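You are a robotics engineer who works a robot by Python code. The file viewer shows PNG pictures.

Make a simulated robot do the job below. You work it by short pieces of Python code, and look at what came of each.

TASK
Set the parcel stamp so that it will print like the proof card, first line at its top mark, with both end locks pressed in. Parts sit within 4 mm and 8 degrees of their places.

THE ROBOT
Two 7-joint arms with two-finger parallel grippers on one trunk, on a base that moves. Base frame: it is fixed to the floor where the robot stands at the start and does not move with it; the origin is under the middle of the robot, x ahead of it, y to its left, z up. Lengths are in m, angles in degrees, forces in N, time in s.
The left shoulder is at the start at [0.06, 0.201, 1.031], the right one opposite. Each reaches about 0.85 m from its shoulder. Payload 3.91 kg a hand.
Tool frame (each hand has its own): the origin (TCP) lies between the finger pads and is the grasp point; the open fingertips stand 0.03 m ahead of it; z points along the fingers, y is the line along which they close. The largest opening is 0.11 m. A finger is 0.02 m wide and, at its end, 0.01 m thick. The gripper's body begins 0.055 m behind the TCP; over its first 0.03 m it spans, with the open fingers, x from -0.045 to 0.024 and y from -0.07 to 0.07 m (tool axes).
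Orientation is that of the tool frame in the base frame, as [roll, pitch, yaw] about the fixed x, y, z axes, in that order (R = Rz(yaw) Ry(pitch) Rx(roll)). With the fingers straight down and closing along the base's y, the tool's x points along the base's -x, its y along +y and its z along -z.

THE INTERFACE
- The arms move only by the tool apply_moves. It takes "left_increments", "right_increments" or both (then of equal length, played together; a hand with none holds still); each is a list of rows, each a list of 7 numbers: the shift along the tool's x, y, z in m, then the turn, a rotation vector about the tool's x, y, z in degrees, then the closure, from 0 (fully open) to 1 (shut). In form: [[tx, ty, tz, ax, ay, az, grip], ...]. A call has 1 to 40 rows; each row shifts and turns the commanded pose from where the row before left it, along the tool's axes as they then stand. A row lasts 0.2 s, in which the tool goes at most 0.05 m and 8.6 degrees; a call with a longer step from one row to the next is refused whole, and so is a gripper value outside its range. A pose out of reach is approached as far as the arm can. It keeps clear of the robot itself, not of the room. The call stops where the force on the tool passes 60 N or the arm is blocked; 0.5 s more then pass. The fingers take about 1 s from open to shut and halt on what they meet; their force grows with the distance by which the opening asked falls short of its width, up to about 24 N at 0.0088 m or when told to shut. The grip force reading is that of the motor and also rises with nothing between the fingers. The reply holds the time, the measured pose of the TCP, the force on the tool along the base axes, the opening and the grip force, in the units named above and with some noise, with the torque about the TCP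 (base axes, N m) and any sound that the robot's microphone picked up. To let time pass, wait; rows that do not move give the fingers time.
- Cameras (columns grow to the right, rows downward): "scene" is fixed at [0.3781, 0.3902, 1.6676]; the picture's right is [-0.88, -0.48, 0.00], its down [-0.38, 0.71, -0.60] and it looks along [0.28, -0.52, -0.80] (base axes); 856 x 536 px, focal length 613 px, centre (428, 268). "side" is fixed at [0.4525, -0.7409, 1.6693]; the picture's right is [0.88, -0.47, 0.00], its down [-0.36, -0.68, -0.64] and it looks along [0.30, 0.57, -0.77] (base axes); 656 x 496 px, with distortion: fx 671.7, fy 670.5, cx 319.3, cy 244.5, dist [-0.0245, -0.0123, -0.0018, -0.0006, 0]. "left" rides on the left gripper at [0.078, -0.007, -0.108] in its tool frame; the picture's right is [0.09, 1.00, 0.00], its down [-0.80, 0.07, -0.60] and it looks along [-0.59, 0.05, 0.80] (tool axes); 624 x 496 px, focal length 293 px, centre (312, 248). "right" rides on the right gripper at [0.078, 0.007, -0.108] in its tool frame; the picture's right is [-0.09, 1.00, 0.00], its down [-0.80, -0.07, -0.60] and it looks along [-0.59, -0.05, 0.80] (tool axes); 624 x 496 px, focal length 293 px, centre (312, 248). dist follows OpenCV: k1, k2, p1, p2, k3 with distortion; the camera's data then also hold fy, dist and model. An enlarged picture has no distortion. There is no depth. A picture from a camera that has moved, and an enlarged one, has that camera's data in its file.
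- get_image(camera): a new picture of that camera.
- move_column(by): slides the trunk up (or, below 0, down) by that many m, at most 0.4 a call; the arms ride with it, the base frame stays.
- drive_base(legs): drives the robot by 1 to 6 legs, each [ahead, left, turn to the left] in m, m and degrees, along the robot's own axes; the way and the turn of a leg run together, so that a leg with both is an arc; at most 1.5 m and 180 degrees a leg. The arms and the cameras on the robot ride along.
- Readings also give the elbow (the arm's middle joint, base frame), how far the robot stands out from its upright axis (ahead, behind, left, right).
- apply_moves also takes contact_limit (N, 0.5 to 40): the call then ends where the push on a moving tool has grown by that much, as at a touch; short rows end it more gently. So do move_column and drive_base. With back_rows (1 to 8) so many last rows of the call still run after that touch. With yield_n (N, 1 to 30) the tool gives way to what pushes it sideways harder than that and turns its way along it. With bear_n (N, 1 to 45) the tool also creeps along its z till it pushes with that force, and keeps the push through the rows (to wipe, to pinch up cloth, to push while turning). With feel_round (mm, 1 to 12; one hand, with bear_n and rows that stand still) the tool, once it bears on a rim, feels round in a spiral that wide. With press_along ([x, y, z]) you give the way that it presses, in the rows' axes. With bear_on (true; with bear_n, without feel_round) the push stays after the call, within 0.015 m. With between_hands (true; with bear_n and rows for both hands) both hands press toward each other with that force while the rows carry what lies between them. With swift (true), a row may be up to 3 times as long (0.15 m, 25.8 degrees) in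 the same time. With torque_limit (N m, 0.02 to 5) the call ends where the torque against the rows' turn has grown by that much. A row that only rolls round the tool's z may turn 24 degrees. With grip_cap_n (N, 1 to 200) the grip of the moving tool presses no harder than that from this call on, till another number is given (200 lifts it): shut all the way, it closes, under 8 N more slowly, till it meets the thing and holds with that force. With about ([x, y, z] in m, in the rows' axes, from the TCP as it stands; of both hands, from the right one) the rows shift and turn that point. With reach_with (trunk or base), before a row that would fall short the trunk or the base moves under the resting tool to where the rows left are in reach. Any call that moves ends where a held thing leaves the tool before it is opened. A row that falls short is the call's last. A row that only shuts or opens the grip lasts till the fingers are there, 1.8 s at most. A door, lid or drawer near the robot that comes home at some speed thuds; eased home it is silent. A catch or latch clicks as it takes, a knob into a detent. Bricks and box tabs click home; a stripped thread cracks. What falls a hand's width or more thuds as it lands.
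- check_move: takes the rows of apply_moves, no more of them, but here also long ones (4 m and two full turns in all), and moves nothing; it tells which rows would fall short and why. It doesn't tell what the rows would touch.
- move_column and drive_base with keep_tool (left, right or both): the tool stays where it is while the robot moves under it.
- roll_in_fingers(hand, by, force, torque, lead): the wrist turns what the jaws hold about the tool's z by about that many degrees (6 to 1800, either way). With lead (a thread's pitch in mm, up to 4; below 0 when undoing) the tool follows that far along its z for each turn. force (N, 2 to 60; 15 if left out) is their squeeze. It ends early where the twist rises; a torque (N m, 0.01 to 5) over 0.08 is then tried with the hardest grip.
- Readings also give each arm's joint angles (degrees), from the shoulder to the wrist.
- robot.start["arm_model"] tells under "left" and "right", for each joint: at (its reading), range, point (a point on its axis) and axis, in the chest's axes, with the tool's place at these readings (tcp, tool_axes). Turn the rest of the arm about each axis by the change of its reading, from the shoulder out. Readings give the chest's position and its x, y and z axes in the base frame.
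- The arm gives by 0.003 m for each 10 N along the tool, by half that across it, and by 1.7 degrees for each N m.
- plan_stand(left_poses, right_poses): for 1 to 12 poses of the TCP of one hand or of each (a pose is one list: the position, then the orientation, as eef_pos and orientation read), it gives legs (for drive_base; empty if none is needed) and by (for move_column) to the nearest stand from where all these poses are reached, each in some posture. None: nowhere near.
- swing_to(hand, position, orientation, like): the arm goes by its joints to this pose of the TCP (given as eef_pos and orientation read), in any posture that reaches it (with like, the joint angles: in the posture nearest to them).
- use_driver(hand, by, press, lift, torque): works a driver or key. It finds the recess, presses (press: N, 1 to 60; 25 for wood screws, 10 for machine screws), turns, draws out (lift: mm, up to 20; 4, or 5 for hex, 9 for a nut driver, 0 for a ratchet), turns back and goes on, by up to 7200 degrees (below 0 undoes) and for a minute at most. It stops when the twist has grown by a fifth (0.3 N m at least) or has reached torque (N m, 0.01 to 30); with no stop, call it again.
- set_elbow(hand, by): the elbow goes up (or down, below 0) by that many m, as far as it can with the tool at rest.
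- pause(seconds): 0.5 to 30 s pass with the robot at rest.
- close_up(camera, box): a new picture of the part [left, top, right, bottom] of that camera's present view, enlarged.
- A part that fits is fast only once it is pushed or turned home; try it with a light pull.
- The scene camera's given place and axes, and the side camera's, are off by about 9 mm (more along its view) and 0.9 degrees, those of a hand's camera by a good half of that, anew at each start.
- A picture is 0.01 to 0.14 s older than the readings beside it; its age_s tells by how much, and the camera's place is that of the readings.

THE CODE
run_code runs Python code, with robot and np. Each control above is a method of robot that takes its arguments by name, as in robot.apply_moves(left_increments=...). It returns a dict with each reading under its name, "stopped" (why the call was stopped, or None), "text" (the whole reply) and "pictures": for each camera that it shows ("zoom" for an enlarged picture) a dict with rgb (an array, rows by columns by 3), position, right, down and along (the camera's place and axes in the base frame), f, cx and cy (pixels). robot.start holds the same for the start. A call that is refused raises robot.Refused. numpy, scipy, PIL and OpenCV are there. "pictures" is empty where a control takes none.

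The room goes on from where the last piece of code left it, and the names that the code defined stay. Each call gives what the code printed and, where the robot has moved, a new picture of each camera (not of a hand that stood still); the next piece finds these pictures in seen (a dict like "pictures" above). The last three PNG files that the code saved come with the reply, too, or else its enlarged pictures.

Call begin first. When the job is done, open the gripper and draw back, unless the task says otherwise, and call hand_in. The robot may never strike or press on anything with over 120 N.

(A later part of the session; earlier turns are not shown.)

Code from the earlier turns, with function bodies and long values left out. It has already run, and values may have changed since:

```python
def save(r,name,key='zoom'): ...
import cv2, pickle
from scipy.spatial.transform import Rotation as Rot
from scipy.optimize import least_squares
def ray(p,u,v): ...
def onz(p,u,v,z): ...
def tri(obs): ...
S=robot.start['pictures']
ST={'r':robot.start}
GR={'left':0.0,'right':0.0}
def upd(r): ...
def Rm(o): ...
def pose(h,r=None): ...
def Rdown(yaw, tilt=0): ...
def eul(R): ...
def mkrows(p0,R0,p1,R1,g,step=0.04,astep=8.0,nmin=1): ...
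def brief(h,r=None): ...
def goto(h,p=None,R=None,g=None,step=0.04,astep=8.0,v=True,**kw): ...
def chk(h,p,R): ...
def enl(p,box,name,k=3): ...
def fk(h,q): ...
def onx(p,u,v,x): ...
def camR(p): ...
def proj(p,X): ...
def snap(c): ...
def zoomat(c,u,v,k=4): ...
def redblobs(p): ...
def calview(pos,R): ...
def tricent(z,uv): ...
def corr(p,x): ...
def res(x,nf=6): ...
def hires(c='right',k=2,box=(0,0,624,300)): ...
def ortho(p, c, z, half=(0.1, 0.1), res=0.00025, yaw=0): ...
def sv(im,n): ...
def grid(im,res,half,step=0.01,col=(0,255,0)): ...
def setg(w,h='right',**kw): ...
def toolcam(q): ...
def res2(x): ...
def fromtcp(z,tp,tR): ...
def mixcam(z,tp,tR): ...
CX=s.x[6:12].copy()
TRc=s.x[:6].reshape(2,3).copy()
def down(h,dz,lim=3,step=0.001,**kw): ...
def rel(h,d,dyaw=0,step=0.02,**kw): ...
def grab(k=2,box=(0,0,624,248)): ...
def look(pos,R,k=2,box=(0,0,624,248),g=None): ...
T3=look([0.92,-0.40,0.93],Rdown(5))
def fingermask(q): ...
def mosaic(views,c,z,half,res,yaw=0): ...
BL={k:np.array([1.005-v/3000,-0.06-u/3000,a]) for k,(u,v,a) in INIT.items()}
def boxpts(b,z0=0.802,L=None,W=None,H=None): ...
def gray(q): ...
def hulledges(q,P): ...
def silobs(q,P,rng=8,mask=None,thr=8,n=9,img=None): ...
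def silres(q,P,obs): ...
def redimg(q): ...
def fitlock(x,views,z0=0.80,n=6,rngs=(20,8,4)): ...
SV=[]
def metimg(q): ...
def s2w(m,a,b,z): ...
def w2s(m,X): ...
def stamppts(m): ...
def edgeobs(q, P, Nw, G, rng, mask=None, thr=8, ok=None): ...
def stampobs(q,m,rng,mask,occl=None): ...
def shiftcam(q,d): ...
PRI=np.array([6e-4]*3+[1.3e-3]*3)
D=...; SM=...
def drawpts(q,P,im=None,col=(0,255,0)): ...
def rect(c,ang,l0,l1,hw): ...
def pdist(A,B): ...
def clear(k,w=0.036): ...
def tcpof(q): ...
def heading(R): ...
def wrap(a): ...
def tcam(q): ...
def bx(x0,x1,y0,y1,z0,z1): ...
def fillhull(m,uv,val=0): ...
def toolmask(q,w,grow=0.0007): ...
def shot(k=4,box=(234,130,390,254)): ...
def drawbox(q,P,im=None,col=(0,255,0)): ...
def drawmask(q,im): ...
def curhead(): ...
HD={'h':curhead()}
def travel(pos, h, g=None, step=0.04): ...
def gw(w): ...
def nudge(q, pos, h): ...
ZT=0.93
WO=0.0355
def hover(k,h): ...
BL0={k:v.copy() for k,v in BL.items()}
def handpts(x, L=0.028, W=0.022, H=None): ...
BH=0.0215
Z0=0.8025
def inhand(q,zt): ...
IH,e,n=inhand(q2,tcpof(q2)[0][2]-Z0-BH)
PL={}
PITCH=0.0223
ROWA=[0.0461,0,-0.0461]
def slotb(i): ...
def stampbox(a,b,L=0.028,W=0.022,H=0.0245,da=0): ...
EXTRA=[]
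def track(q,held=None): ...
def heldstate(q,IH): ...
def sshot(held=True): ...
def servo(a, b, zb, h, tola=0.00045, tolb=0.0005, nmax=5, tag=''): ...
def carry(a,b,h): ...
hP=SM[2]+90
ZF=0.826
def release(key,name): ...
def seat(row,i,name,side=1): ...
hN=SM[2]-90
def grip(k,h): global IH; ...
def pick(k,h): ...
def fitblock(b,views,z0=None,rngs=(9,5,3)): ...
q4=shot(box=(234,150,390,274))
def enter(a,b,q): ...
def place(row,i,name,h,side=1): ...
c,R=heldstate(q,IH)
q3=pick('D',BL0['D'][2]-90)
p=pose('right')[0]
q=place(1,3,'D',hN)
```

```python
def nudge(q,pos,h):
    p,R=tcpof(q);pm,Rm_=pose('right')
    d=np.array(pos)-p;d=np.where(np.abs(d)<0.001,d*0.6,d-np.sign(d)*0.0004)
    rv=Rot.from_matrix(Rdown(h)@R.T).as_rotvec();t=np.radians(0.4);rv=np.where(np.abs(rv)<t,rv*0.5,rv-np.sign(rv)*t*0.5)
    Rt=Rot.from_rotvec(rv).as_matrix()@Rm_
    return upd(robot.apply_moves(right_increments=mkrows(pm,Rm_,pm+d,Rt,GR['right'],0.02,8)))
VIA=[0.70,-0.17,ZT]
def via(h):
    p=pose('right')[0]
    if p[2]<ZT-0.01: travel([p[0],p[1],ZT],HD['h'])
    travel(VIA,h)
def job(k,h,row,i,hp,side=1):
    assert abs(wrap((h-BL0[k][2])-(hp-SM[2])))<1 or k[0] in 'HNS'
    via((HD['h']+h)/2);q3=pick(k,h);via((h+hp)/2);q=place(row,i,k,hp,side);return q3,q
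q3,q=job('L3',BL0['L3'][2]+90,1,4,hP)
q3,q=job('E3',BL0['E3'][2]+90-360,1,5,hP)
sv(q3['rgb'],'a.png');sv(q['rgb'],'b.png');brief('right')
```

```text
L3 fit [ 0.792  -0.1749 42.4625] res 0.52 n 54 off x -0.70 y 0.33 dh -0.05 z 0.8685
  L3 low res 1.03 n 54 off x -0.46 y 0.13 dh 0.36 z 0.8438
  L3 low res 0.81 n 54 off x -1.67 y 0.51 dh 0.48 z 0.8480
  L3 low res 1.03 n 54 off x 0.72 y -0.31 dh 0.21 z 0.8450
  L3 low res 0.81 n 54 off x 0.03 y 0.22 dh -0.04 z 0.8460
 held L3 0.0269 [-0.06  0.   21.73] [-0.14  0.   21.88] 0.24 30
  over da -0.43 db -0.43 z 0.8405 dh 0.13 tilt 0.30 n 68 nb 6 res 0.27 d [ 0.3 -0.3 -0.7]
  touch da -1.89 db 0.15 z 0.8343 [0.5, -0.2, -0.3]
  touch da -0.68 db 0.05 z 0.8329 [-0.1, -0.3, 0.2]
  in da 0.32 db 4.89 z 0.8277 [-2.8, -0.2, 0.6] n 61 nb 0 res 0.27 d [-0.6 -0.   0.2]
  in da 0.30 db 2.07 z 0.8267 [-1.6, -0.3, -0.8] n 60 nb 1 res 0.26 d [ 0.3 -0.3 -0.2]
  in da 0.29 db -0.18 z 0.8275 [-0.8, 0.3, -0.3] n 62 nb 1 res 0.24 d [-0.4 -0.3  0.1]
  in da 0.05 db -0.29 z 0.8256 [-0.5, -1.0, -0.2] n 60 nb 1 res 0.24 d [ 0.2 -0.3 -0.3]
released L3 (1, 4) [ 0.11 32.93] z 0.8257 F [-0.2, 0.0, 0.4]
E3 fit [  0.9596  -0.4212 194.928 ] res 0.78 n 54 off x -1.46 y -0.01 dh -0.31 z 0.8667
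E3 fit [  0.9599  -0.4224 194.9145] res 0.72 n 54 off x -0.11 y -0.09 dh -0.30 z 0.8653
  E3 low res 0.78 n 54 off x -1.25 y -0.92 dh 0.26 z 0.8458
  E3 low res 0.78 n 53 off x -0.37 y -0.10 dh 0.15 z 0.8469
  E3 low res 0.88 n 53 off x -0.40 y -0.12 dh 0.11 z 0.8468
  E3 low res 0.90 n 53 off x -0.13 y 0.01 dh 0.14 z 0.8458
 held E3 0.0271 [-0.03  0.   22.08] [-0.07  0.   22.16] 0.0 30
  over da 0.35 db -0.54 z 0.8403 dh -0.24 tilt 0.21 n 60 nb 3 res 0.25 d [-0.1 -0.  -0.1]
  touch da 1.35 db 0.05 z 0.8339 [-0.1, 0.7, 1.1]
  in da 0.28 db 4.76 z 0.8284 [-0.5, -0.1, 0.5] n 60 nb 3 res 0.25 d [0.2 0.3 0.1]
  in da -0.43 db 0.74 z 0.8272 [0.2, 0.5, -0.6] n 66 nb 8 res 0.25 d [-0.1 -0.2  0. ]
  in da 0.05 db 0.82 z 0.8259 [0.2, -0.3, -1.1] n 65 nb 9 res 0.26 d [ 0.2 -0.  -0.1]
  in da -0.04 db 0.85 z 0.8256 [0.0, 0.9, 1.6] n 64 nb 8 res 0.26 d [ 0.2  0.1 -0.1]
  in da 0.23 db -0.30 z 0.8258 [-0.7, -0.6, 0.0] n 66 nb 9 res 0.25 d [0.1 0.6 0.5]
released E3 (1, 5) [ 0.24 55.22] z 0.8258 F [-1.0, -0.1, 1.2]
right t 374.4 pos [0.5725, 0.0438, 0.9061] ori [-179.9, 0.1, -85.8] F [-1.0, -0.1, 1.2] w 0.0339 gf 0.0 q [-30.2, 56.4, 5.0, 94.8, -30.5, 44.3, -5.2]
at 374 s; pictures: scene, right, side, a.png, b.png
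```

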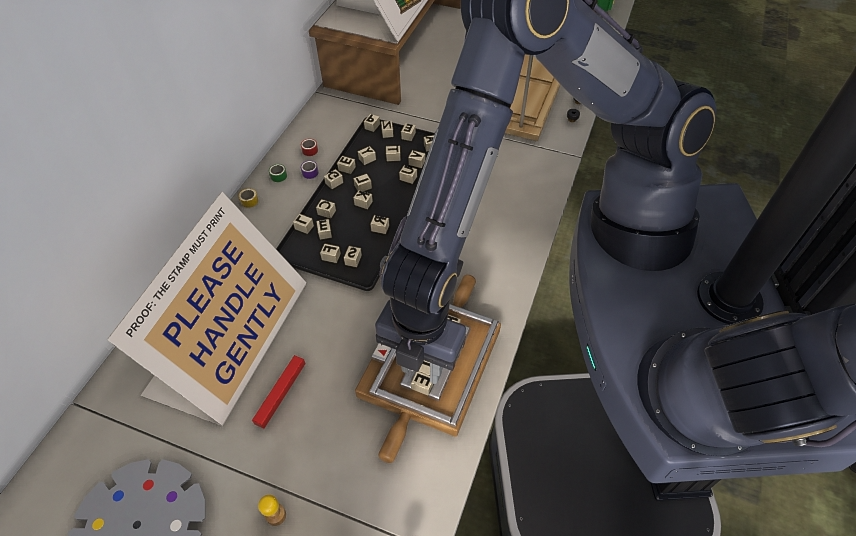

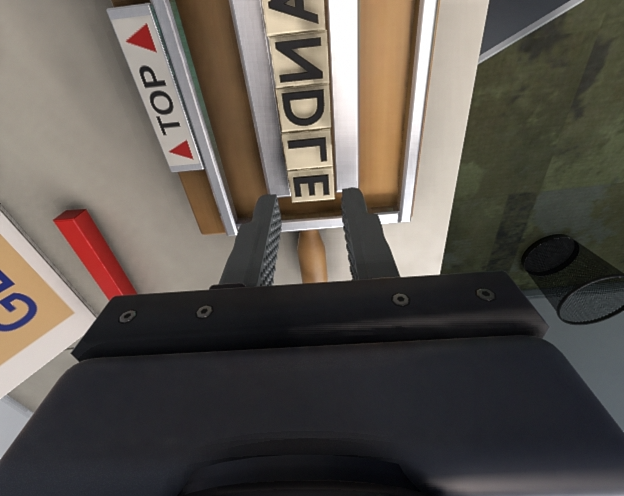

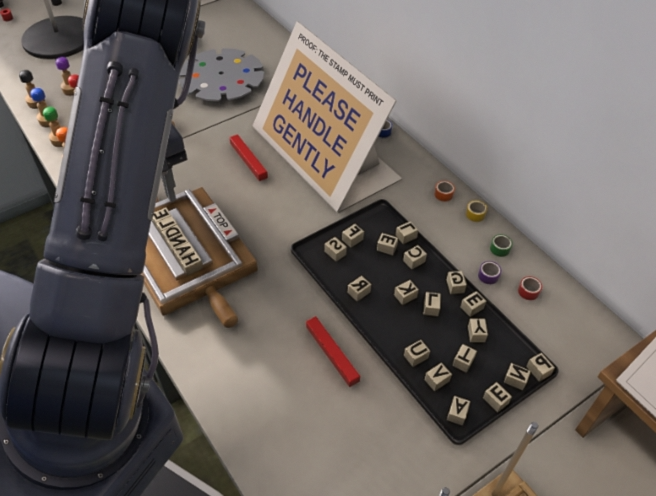

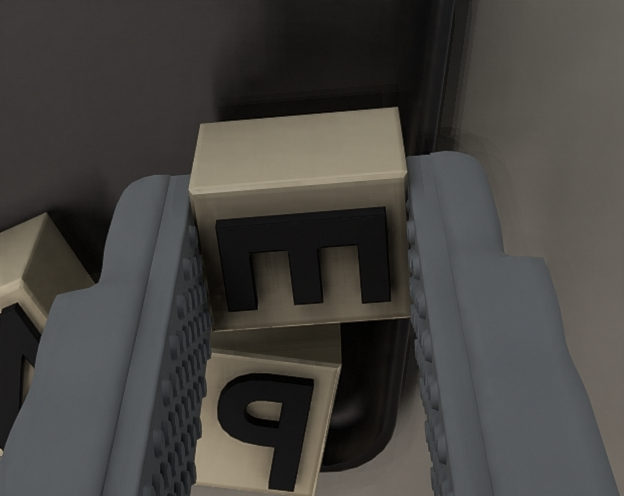

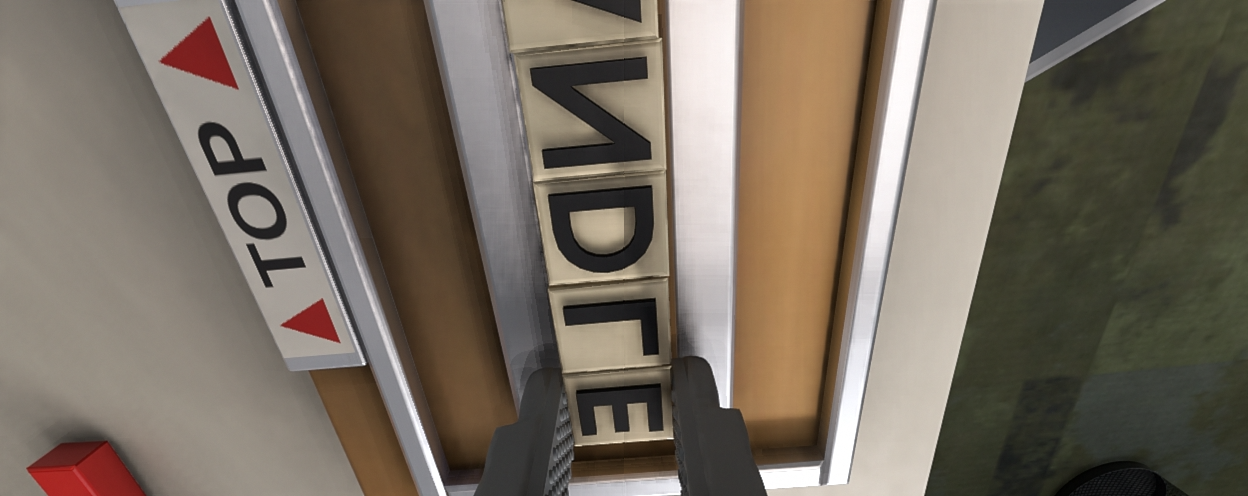

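```python
def findtri(q,X,mask):
    uv=proj(q,X)[0];H,W=q['rgb'].shape[:2];r=int(0.013*q['f']/((X-q['position'])@camR(q)[:,2]))
    if not(0<uv[0]<W and 0<uv[1]<H): return None
    x0,y0=max(0,int(uv[0])-r),max(0,int(uv[1])-r);im=q['rgb'][y0:int(uv[1])+r,x0:int(uv[0])+r].astype(float)
    s=(im[...,0]-im[...,1])/(im[...,0]+im[...,1]+1)
    m=((s>0.25)&(im[...,0]>60)&(np.abs(im[...,1]-im[...,2])<16)).astype(np.uint8)
    n,lab,st,c=cv2.connectedComponentsWithStats(m)
    if n<2: return None
    i=1+np.argmax(st[1:,4])
    if st[i,4]<200 or st[i,0]==0 or st[i,1]==0 or st[i,0]+st[i,2]>=m.shape[1] or st[i,1]+st[i,3]>=m.shape[0]: return None
    dl=cv2.dilate((lab==i).astype(np.uint8),np.ones((3,3)))>0
    if not mask[y0:y0+m.shape[0],x0:x0+m.shape[1]][dl].all(): return None
    return c[i]+0.5+[x0,y0]
for k in range(2):
    ob=[]
    for q,d in zip(SV,D):
        qq=shiftcam(q,d);uv=findtri(qq,TRc[k],q['fm'])
        if uv is not None: ob.append((qq,*uv))
    X,e=tri(ob);print(X,e,w2s(SM,X));TRc[k]=X
TRS=np.c_[w2s(SM,TRc),TRc[:,2]]
def track(q,held=None):
    m=toolmask(q,q['w'])
    if held is not None: fillhull(m,proj(tcam(q),held))
    metimg(q);d=np.zeros(6);TW=s2w(SM,TRS[:,0],TRS[:,1],TRS[:,2])
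    for rg in (7,3,2):
        qq=shiftcam(q,d);mm=m.copy()
        for v in PL.values(): fillhull(mm,proj(qq,stampbox(v[1],v[2],0.0295,0.024)))
        for P in EXTRA: fillhull(mm,proj(qq,P))
        I,nn,pt=stampobs(qq,SM,rg*q['f']/585,mm);P,o=stamppts(SM)
        tt=[(X,findtri(qq,X,mm)) for X in TW];tt=[t for t in tt if t[1] is not None]
        def f(y):
            c=shiftcam(q,y);e=((proj(c,P[I])-pt)*nn).sum(1)/0.7
            et=np.concatenate([np.zeros(0)]+[(proj(c,X)[0]-uv)/0.5 for X,uv in tt])
            return np.r_[np.sign(e)*np.sqrt(2*np.log1p(e*e/2))*0.4,np.sign(et)*np.sqrt(2*(np.sqrt(1+et*et)-1)),y/(PRI*[1.5,1.5,1,1,1,1.5])]
        s=least_squares(f,d,x_scale=1e-3);d=s.x
    qq=shiftcam(q,d);qq['fm']=mm;qq['I']=I;qq['d']=d;qq['info']='n %d nb %d tri %d res %.2f d %s'%(len(I),(o[I,3]!=0).sum(),len(tt),np.median(np.abs(s.fun[:len(I)]))/0.4*0.7,(d[:3]*1000).round(1))
    return qq
def overview(name='a.png',h=None,pos=None):
    p=pose('right')[0]
    if p[2]<ZT-0.01: travel([p[0],p[1],ZT],HD['h'])
    travel(pos or [0.625,-0.007,0.96],SM[2] if h is None else h,g=0)
    q=sshot(False);print(q['info'])
    im=ortho(q,SM[:2],ZF+BH,(0.1,0.08),0.0002,SM[2])
    for a in ROWA:
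        for i in range(7):
            u=int(round((0.1-(i-3)*PITCH)/0.0002))
            for s in (1,-1):
                v=int(round((0.08-a-s*0.014)/0.0002));cv2.line(im,(u,v),(u,v-s*10),(0,255,0),1)
    sv(im,name);return q
q=overview()
travel([0.85,-0.44,0.98],0);travel([0.87,-0.46,0.98],-40);W1=shot(2,(0,40,624,288));sv(W1['rgb'],'b.png')
travel([0.95,-0.45,0.98],-40);W2=shot(2,(0,40,624,288));sv(W2['rgb'],'c.png')
```

```text
[ 0.6576 -0.0332  0.837 ] [0.0002, 0.0001, 0.0001, 0.0001, 0.0001, 0.0002] [ 0.079  -0.0287]
[0.6531 0.0239 0.8369] [0.0001, 0.0001, 0.0001, 0.0003, 0.0001, 0.0002] [0.0789 0.0286]
n 122 nb 66 tri 2 res 0.02 d [-0.4  0.   1.1]
at 385 s; pictures: scene, right, side, a.png, b.png, c.png
```

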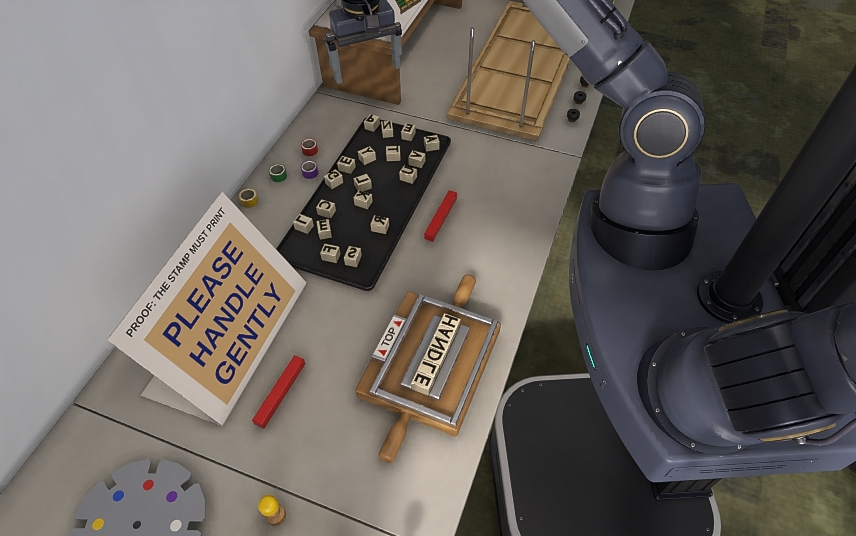

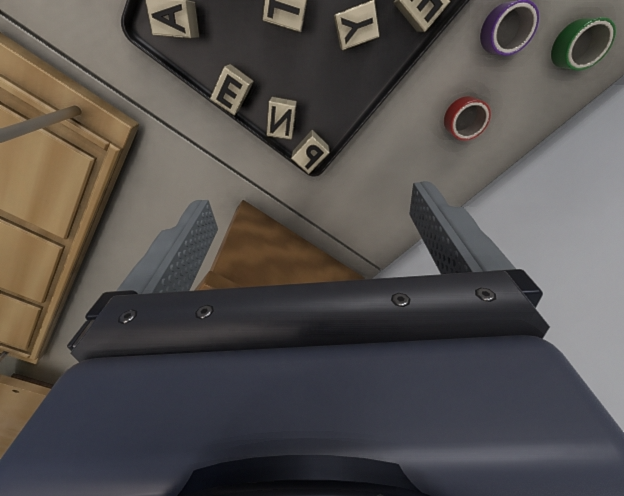

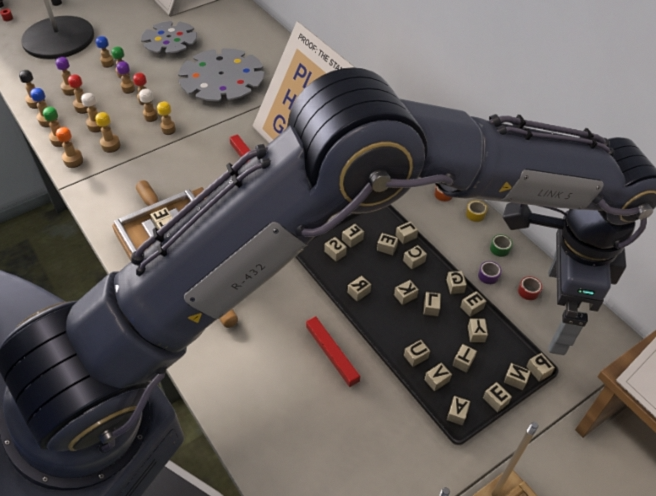

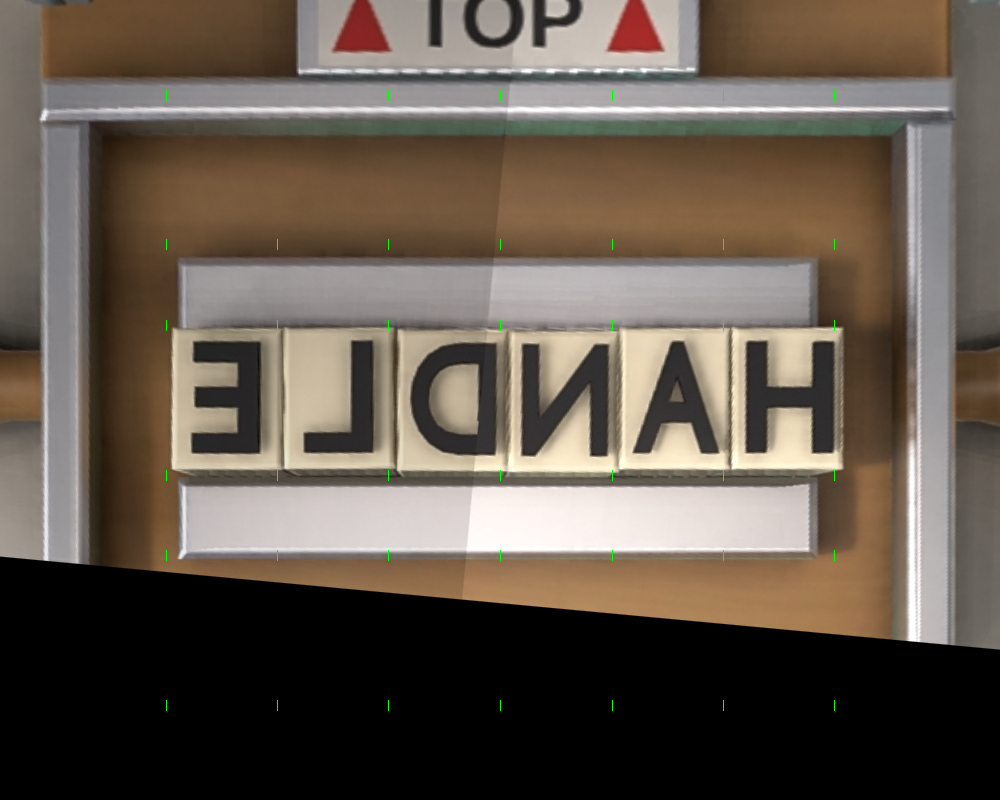

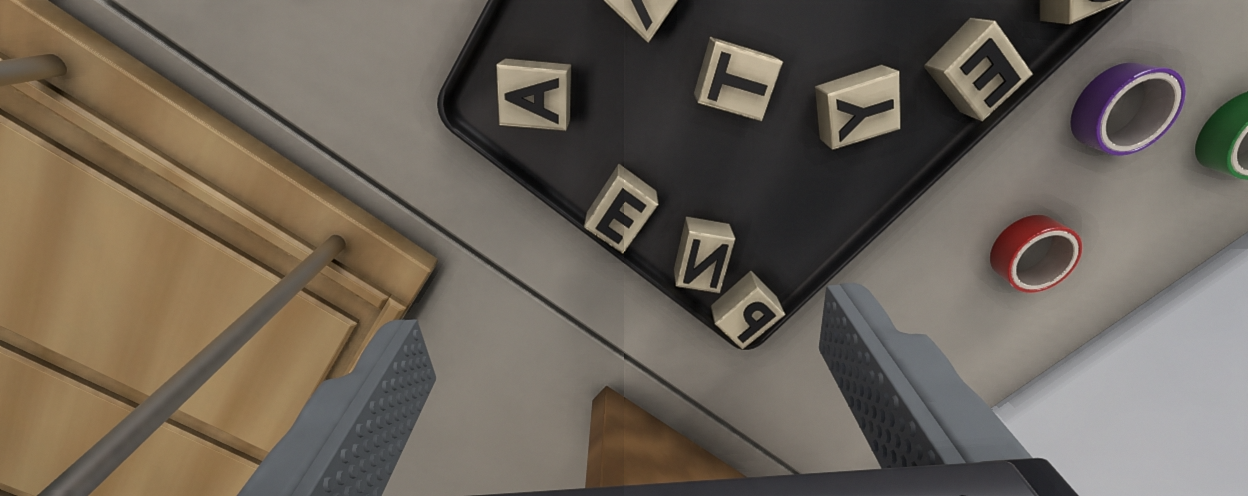

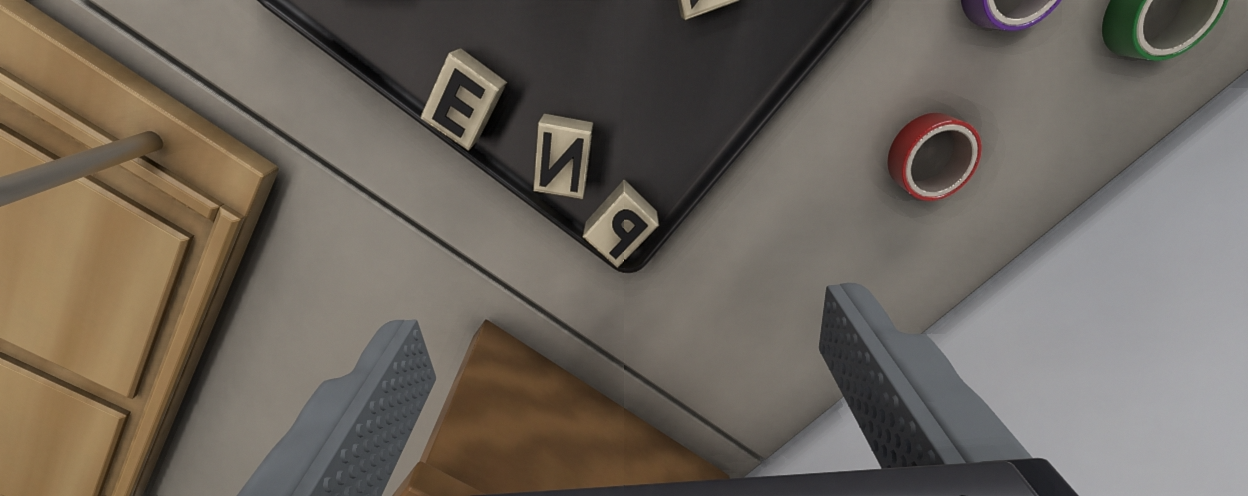

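```python
print('foot',tri([(W1,607,387),(W2,486,321),(T3,272,362)]))
for z in (0.88,0.90,0.92,0.94): print(onz(W2,420,462,z),onz(W2,476,493,z))
print(tri([(W2,420,462),(S['side'],600,376)]),tri([(W2,420,462),(S['scene'],397,43)]))
print('post',onz(W1,338,245,0.82),onz(W2,155,142,0.82),onz(W1,60,66,0.82))
travel([0.90,-0.44,0.98],-10);W3=shot(2,(0,40,624,288));sv(W3['rgb'],'a.png')
```

```text
foot (array([ 0.9478, -0.5562,  0.8008]), [0.0003, 0.0001, 0.0004])
[ 0.957  -0.5965  0.88  ] [ 0.9888 -0.5943  0.88  ]
[ 0.9513 -0.5775  0.9   ] [ 0.9801 -0.5755  0.9   ]
[ 0.9456 -0.5585  0.92  ] [ 0.9714 -0.5567  0.92  ]
[ 0.9399 -0.5395  0.94  ] [ 0.9627 -0.5379  0.94  ]
(array([ 0.9449, -0.5477,  0.934 ]), [0.0035, 0.0035]) (array([ 0.9285, -0.5021,  0.9797]), [0.0003, 0.0003])
post [ 0.7892 -0.5778  0.82  ] [ 0.7901 -0.5767  0.82  ] [ 0.6714 -0.5888  0.82  ]
at 387 s; pictures: scene, right, side, a.png
```

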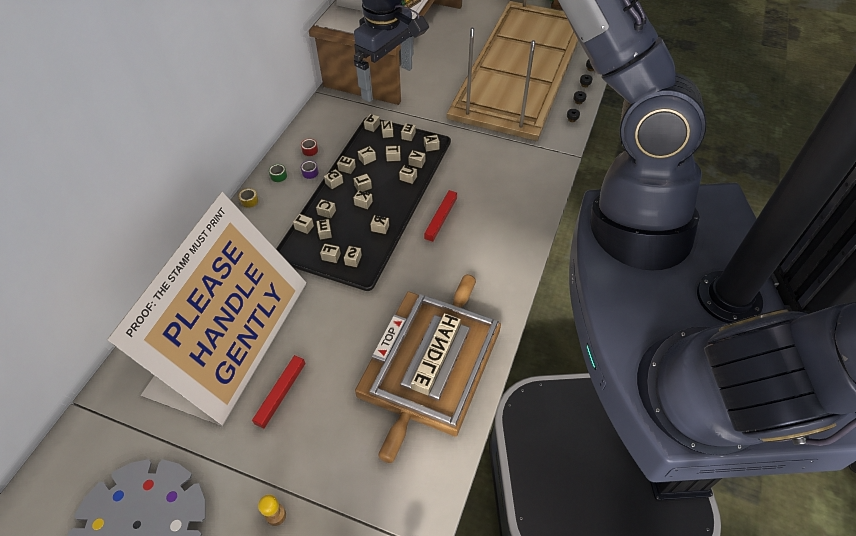

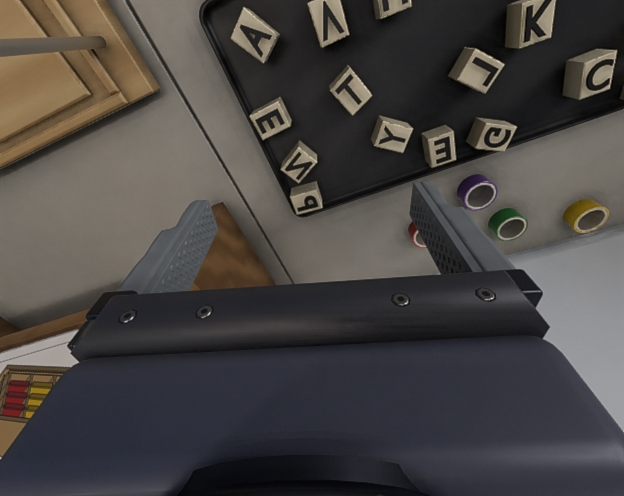

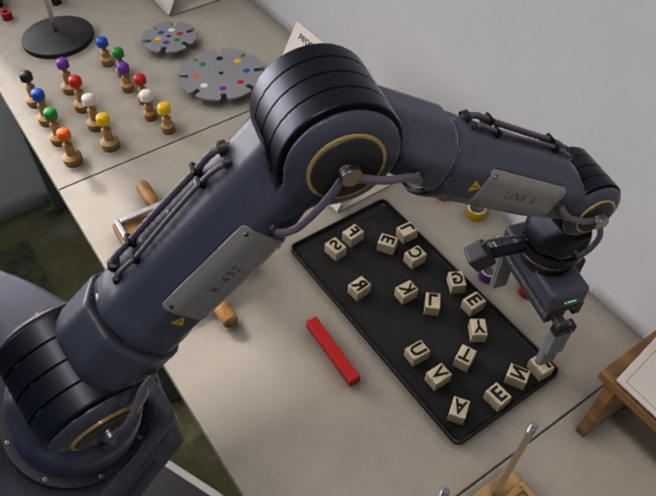

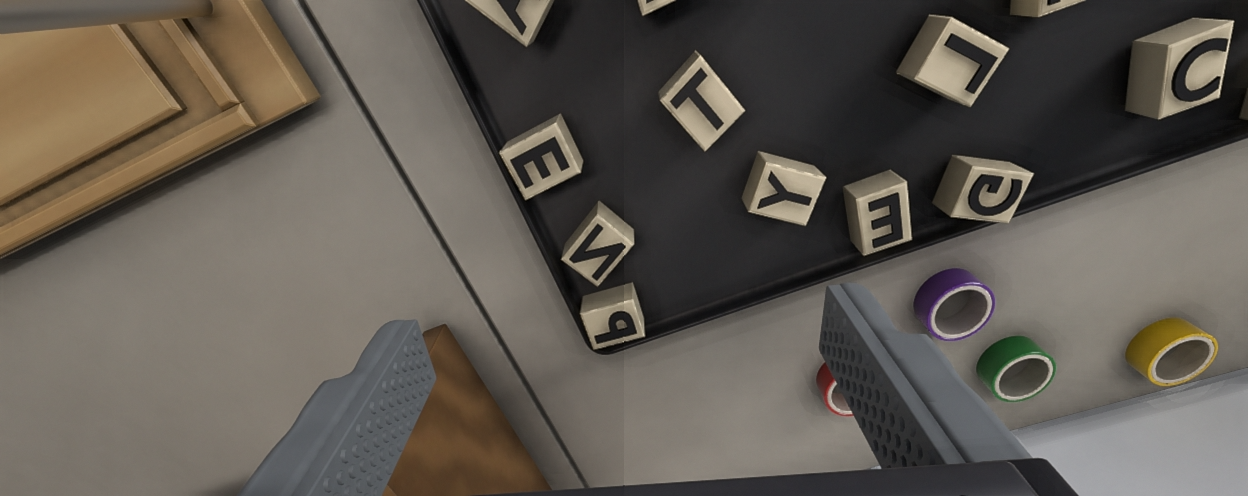

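```python
_grip=grip
def grip(k,h):
    global IH
    q3=_grip(k,h);IH[0]+=0.0008;return q3
travel([0.92,-0.42,0.96],0,g=gw(WO))
q3=pick('P',BL0['P'][2]-90);via(-40);q=place(0,0,'P',hN)
sv(q3['rgb'],'a.png');sv(q['rgb'],'b.png')
q3,q=job('L2',BL0['L2'][2]+90,0,1,hP)
sv(q['rgb'],'c.png');brief('right')
```

```text
P fit [ 0.9608 -0.4605 91.1642] res 1.00 n 54 off x 0.59 y -0.54 dh -0.13 z 0.8668
  P low res 0.98 n 54 off x 1.23 y -0.09 dh -0.42 z 0.8468
  P low res 1.02 n 54 off x 1.29 y 0.16 dh -0.27 z 0.8460
  P low res 1.02 n 54 off x -0.37 y 0.01 dh 0.12 z 0.8462
 held P 0.027 [-0.22  0.   22.31] [-0.24  0.   22.38] 0.26 30
  over da 0.29 db -0.21 z 0.8401 dh 0.36 tilt 0.24 n 75 nb 14 tri 1 res 0.26 d [-0.4 -0.7  0.1]
  touch da 0.74 db -0.22 z 0.8333 [-1.3, 1.4, 1.2]
  in da 0.38 db -0.51 z 0.8267 [-1.3, 0.9, -0.1] n 78 nb 20 tri 1 res 0.26 d [ 0.4 -1.3  0.2]
  in da 0.34 db -0.65 z 0.8257 [-2.0, -1.0, 1.5] n 77 nb 19 tri 1 res 0.27 d [ 0.3 -0.1 -0.3]
  in da 0.35 db -0.58 z 0.8260 [-2.8, -0.1, -0.3] n 78 nb 20 tri 1 res 0.27 d [ 0.3 -0.1 -0.3]
  in da -0.07 db 0.23 z 0.8263 [0.1, -0.4, -0.1] n 77 nb 18 tri 1 res 0.27 d [ 0.2 -0.4  0.2]
released P (0, 0) [ 45.89 -55.78] z 0.8262 F [0.3, -0.4, 0.6]
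L2 fit [   0.8837   -0.2964 -126.5211] res 0.48 n 54 off x 1.07 y -2.27 dh 0.50 z 0.8646
L2 fit [   0.8839   -0.2956 -126.613 ] res 0.65 n 54 off x -0.64 y -0.14 dh -0.13 z 0.8664
  L2 low res 0.77 n 54 off x -2.78 y 0.12 dh 0.15 z 0.8465
  L2 low res 0.76 n 54 off x 0.10 y -0.11 dh 0.31 z 0.8457
 held L2 0.0269 [-0.44  0.   22.4 ] [-0.48  0.   22.49] 0.01 30
  over da 1.18 db -0.26 z 0.8407 dh -0.00 tilt 0.07 n 74 nb 33 tri 0 res 0.48 d [-0.9 -0.7 -0.7]
  over da -0.42 db 0.06 z 0.8398 dh 0.04 tilt 0.09 n 75 nb 33 tri 0 res 0.44 d [ 0.1  0.3 -0.8]
  touch da -1.19 db 0.42 z 0.8323 [-0.5, 0.7, 0.4]
  in da 0.03 db 5.63 z 0.8286 [0.3, -0.4, -0.1] n 70 nb 33 tri 0 res 0.48 d [ 0.1  0.3 -0.9]
  in da 0.05 db 1.42 z 0.8273 [-0.3, 0.6, -0.4] n 68 nb 33 tri 0 res 0.46 d [ 0.   0.3 -0.8]
  in da -0.54 db -0.07 z 0.8275 [-0.2, 0.3, -0.2] n 68 nb 33 tri 0 res 0.47 d [-0.3 -0.3 -0.8]
  in da -0.01 db 0.53 z 0.8251 [-1.3, -0.7, 2.1] n 69 nb 34 tri 0 res 0.46 d [ 0.3 -0.1 -0.9]
  in da 0.02 db 0.54 z 0.8251 [-1.4, 0.2, 1.0] n 68 nb 33 tri 0 res 0.46 d [ 0.4 -0.1 -0.9]
  in da 0.48 db -0.77 z 0.8262 [-1.8, -0.7, -1.2] n 72 nb 38 tri 0 res 0.47 d [ 0.1  0.1 -0.9]
released L2 (0, 1) [ 46.57 -34.45] z 0.8262 F [0.1, -0.1, -0.1]
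right t 462.3 pos [0.6253, -0.0401, 0.9063] ori [179.9, -0.1, -85.6] F [0.1, -0.1, -0.1] w 0.034 gf 0.0 q [-23.0, 47.7, -1.1, 105.7, -29.4, 38.1, -16.3]
at 462 s; pictures: scene, right, side, a.png, b.png, c.png
```

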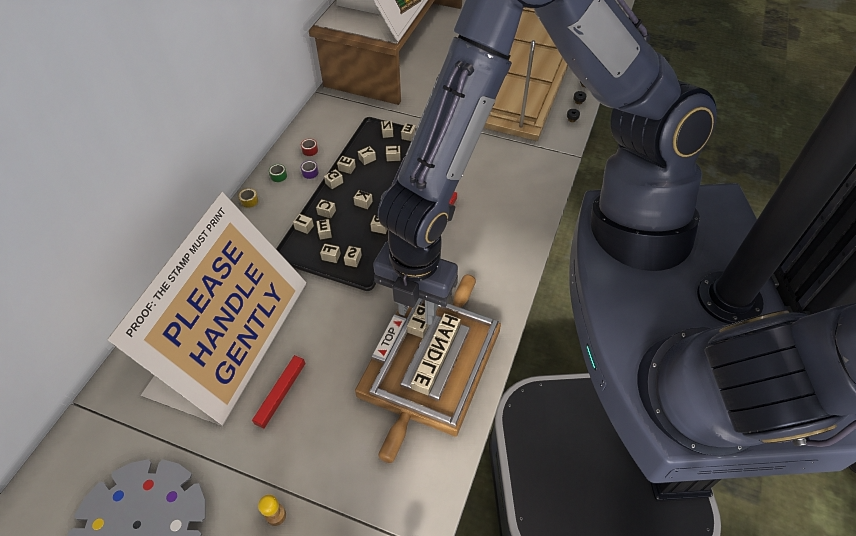

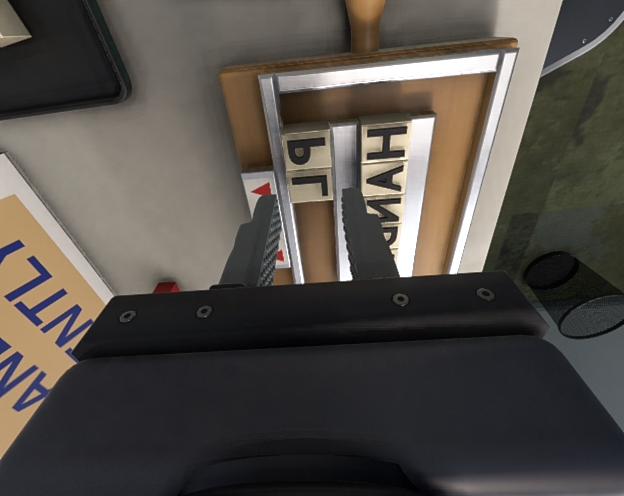

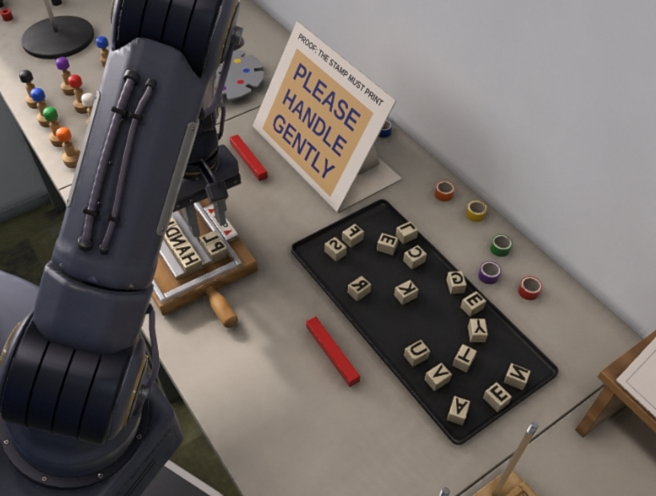

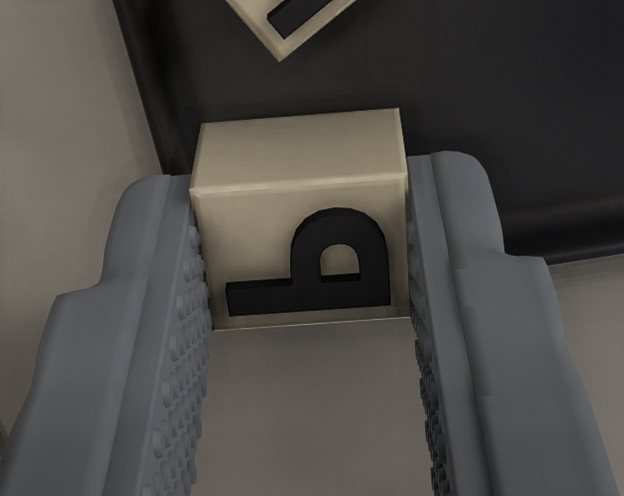

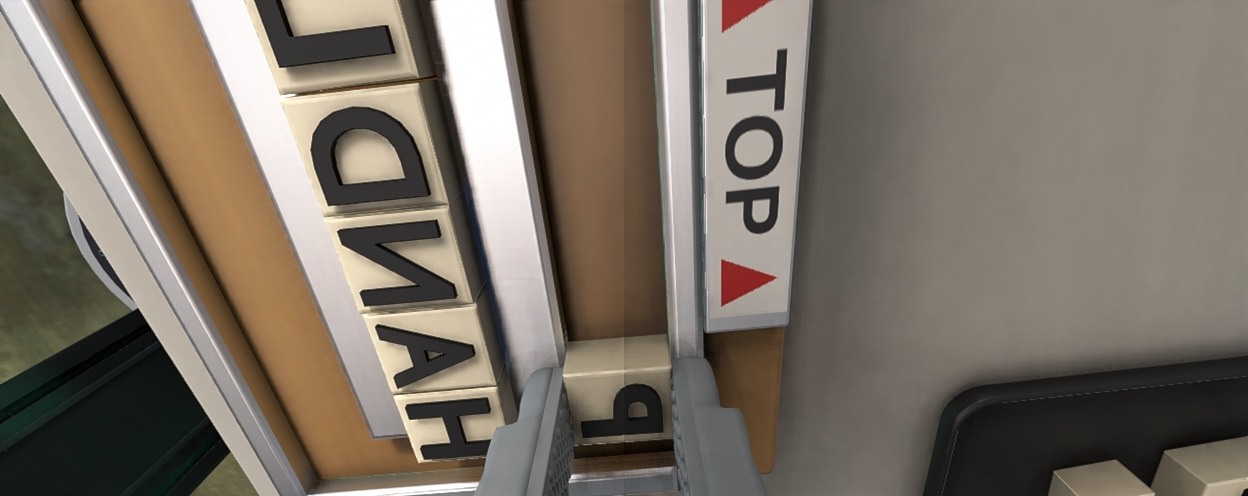

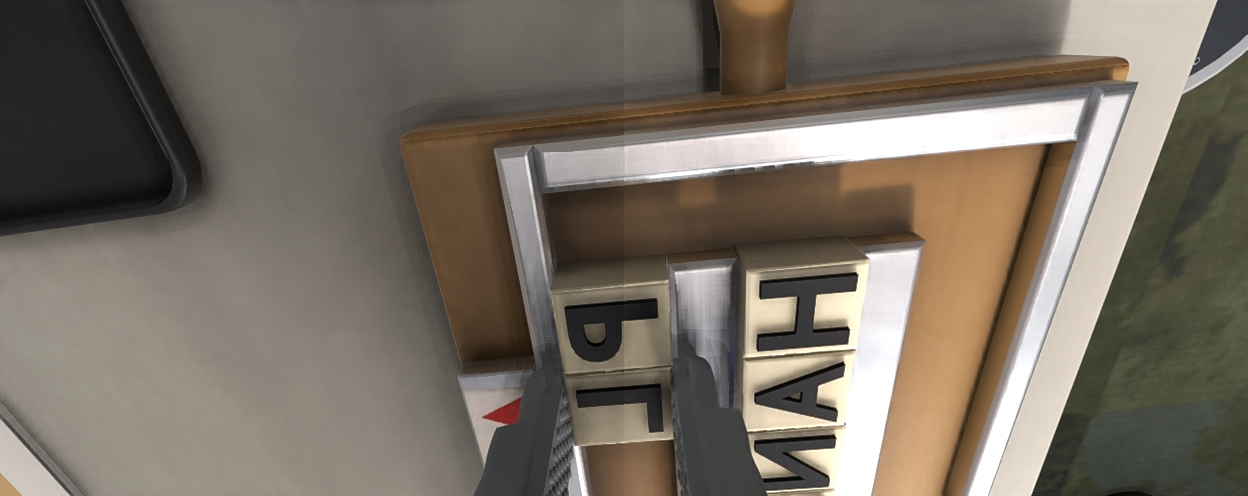

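```python
def seat(row,i,name,side=1):
    a=ROWA[row];b=slotb(i)-0.0001*side;nb=PL.get((row,i-side));onfloor=False
    for it in range(8):
        q=sshot();c,R=heldstate(q,IH);ab=w2s(SM,c);e=(ab[1]-b)*side
        print('  in da %.2f db %.2f z %.4f'%((ab[0]-a)*1e3,(ab[1]-b)*1e3,c[2]),ST['r']['right_force'],q['info'])
        good=abs(e)<0.0008 or (nb and e<0) or it>=6
        if good and onfloor: break
        if good and not onfloor:
            r=down('right',0.005,lim=2.5,step=0.0007);onfloor=True
            if not r['stopped']: raise RuntimeError('no floor felt')
            continue
        mv=-e*side*(0.8 if abs(e)>0.002 else 0.65)
        d=s2w(SM,(a-ab[0])*0.6,mv,0)-s2w(SM,0,0,0);d[2]=0.0003 if onfloor else (ZF+0.001-c[2])*0.6
        rel('right',d,step=0.0015)
    if c[2]>ZF+0.0015: raise RuntimeError('not seated %.4f'%c[2])
    release((row,i),name);return q
BL0['E1']=BL['E1'].copy();print(BL0['E1'],clear('E1'))
q3,q=job('E1',BL0['E1'][2]-90,0,2,hN);sv(q['rgb'],'a.png')
q3,q=job('A2',BL0['A2'][2]+90,0,3,hP);sv(q['rgb'],'b.png');brief('right')
```

```text
[  0.8866  -0.1608 129.5318] [(6.9, 'C'), (8.7, 'L1')]
E1 fit [  0.8873  -0.1603 129.8243] res 0.98 n 54 off x -0.43 y 1.21 dh 0.27 z 0.8673
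E1 fit [  0.8872  -0.161  129.8376] res 0.83 n 54 off x -0.30 y 0.42 dh 0.27 z 0.8655
  E1 low res 0.75 n 54 off x 1.71 y 0.49 dh 0.33 z 0.8458
  E1 low res 0.78 n 54 off x 0.82 y -0.08 dh 0.40 z 0.8458
  E1 low res 1.07 n 54 off x -0.91 y -0.76 dh -0.29 z 0.8473
  E1 low res 0.96 n 54 off x 0.07 y -0.28 dh -0.19 z 0.8451
  E1 low res 0.51 n 54 off x 0.89 y 0.16 dh 0.46 z 0.8449
 held E1 0.027 [-0.15  0.   22.93] [-0.15  0.   22.98] 0.01 30
  over da 1.02 db 0.36 z 0.8405 dh 0.13 tilt 0.19 n 80 nb 20 tri 1 res 0.29 d [-0.3 -0.2 -0.5]
  over da -0.14 db -0.23 z 0.8397 dh 0.16 tilt 0.20 n 76 nb 16 tri 1 res 0.25 d [-0.1  0.5 -0.3]
  in da 0.16 db 3.23 z 0.8273 [0.0, 0.8, -0.1] n 70 nb 13 tri 1 res 0.28 d [ 0.2  0.  -0.5]
  in da 0.37 db 1.36 z 0.8269 [-1.0, 0.9, -0.4] n 70 nb 12 tri 1 res 0.25 d [-1. -0.  0.]
  in da 0.36 db 0.27 z 0.8271 [-1.3, -0.5, -0.8] n 71 nb 13 tri 1 res 0.23 d [ 0.1 -0.   1. ]
  in da -0.24 db 0.27 z 0.8258 [0.5, 0.0, -1.1] n 69 nb 11 tri 1 res 0.24 d [-0.1  0.6  0.8]
released E1 (0, 2) [ 45.88 -10.97] z 0.8258 F [-0.7, 0.0, 0.5]
A2 fit [   0.8165   -0.4615 -139.8556] res 0.75 n 54 off x -0.22 y -0.78 dh -0.25 z 0.8672
  A2 low res 0.95 n 52 off x -1.66 y -1.23 dh -0.00 z 0.8433
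  A2 low res 0.74 n 54 off x 0.49 y 0.35 dh -0.06 z 0.8457
 held A2 0.0269 [-0.1   0.   22.05] [-0.16  0.   22.17] 0.01 30
  over da -0.52 db 0.19 z 0.8410 dh -0.02 tilt 0.18 n 58 nb 6 tri 1 res 0.47 d [ 0.3  0.3 -0.4]
  over da -0.19 db -0.87 z 0.8401 dh 0.00 tilt 0.18 n 64 nb 12 tri 1 res 0.27 d [-0.  -0.4  0.5]
  touch da -1.06 db -0.11 z 0.8336 [1.0, 0.0, 0.4]
  in da 0.33 db 4.38 z 0.8278 [-1.1, 0.2, -0.5] n 50 nb 2 tri 1 res 0.47 d [0.4 0.3 0.1]
  in da 0.29 db 0.86 z 0.8275 [0.3, -0.6, 0.3] n 54 nb 7 tri 1 res 0.44 d [ 0.   0.6 -0. ]
  in da 0.21 db 0.77 z 0.8267 [0.1, 0.3, -0.2] n 55 nb 7 tri 1 res 0.47 d [0.8 0.4 0.5]
  in da 0.04 db 0.70 z 0.8260 [0.1, -0.9, 0.1] n 56 nb 7 tri 1 res 0.45 d [ 0.  -0.7 -1.1]
released A2 (0, 3) [46.18 11.75] z 0.8260 F [0.3, 0.1, 0.0]
right t 537.8 pos [0.6189, 0.0055, 0.9064] ori [180.0, -0.3, -85.6] F [0.3, 0.1, 0.0] w 0.0342 gf 0.1 q [-25.6, 52.8, 0.8, 97.4, -28.1, 42.6, -14.4]
at 538 s; pictures: scene, right, side, a.png, b.png
```

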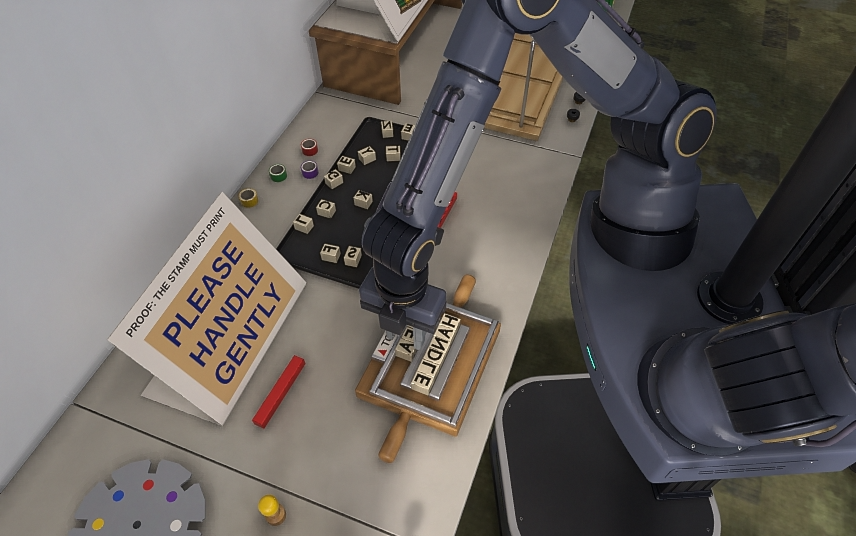

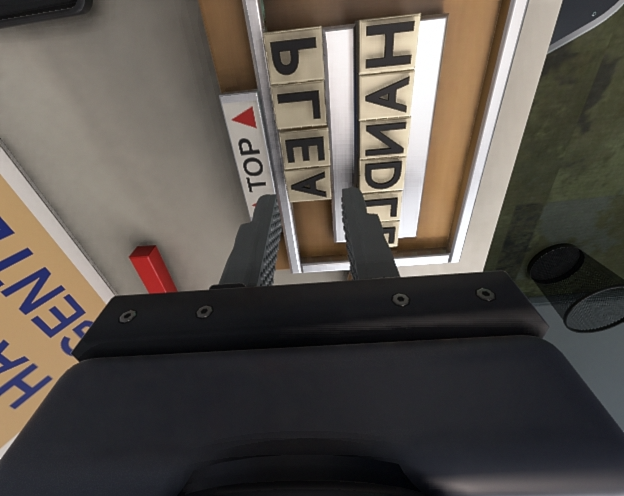

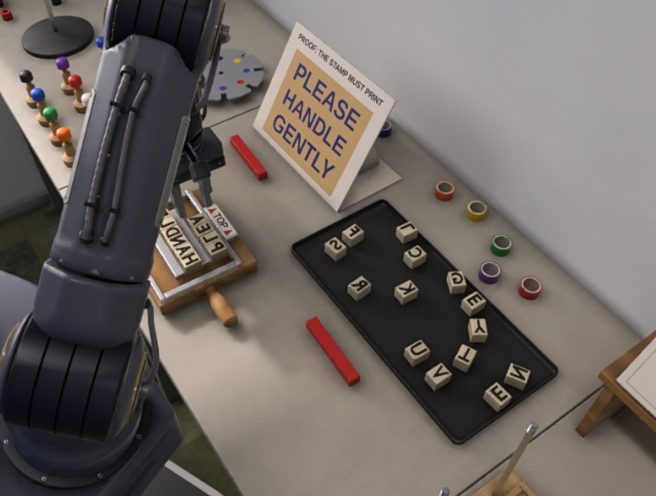

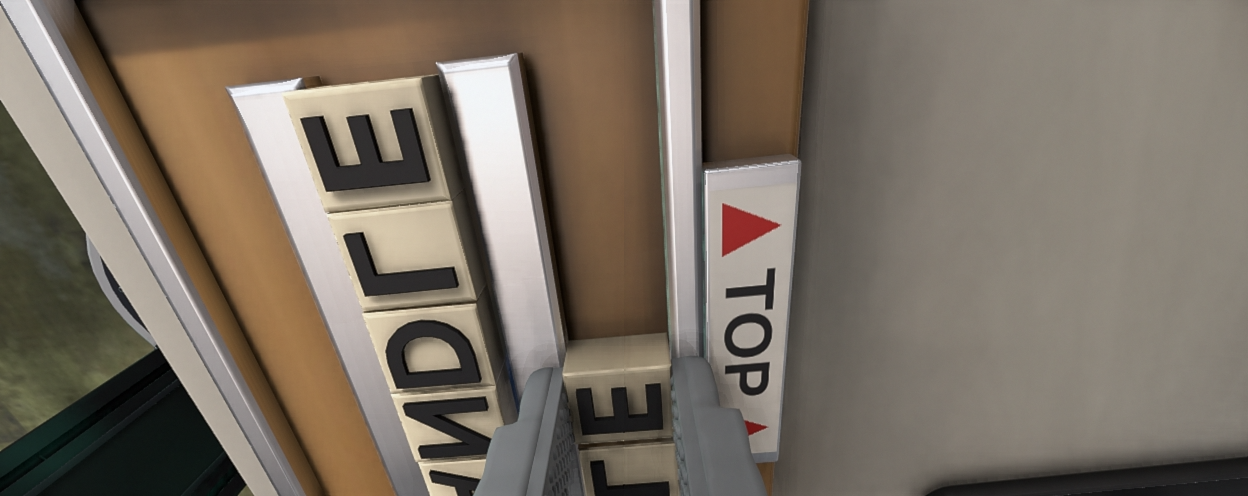

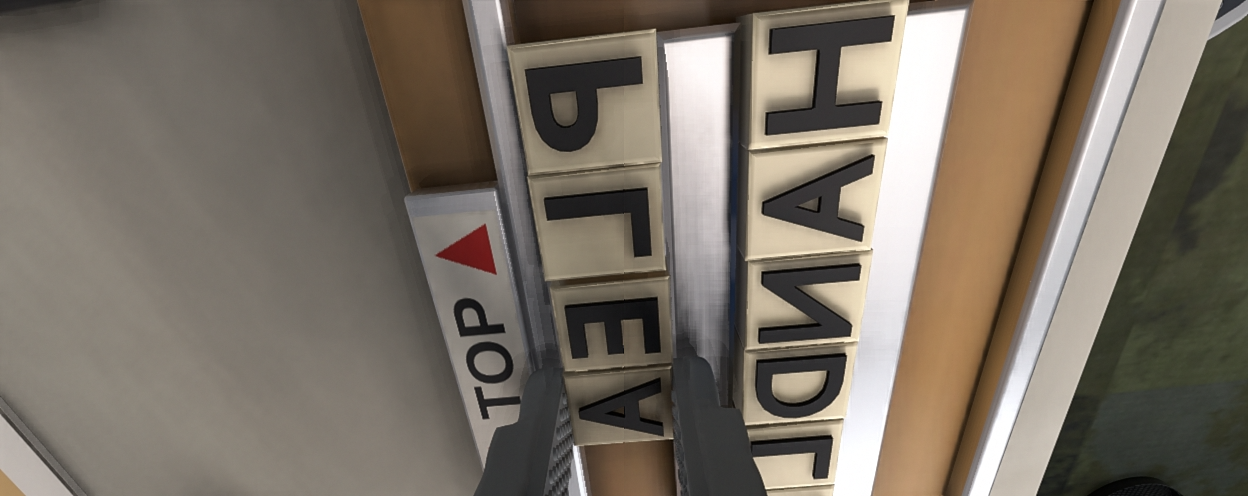

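```python
via(40);h=BL0['S'][2]-90
b=BL['S'];t=np.array([b[0],b[1],0])+Rdown(h)@[-0.055,0,0];travel([t[0],t[1],0.90],h,g=gw(WO))
upd(robot.pause(seconds=0.5));uv=proj(corr(snap('right'),CX),[b[0],b[1],0.825])[0];print(uv)
x0,y0=int(uv[0]-78),max(0,int(uv[1]-62));q=shot(4,(x0,y0,x0+156,y0+124))
nb,e,n=fitblock(b,[q]);print(nb,e,n)
im=ortho(q,nb,Z0+BH+0.0018,(0.018,0.018),0.0001,nb[2])
g=im.mean(2);m=(g<80);m[:50]=0;m[-50:]=0;m[:,:80]=0;m[:,-80:]=0
ys,xs=np.nonzero(m);cx,cy=(xs.min()+xs.max())/2,(ys.min()+ys.max())/2;print(cx,cy,xs.mean(),ys.mean())
m2=cv2.warpAffine(m.astype(np.uint8),cv2.getRotationMatrix2D((cx,cy),180,1),(360,360))
sv(np.hstack([im,im[::-1,::-1],np.dstack([m*255,m2*255,m2*255]).astype(np.uint8)]),'a.png')
```

```text
[301.4545  85.0149]
[  0.8057  -0.13   103.041 ] 0.253413370527425 54
179.0 180.5 177.89118266626542 179.7716521215769
at 543 s; pictures: scene, right, side, a.png
```

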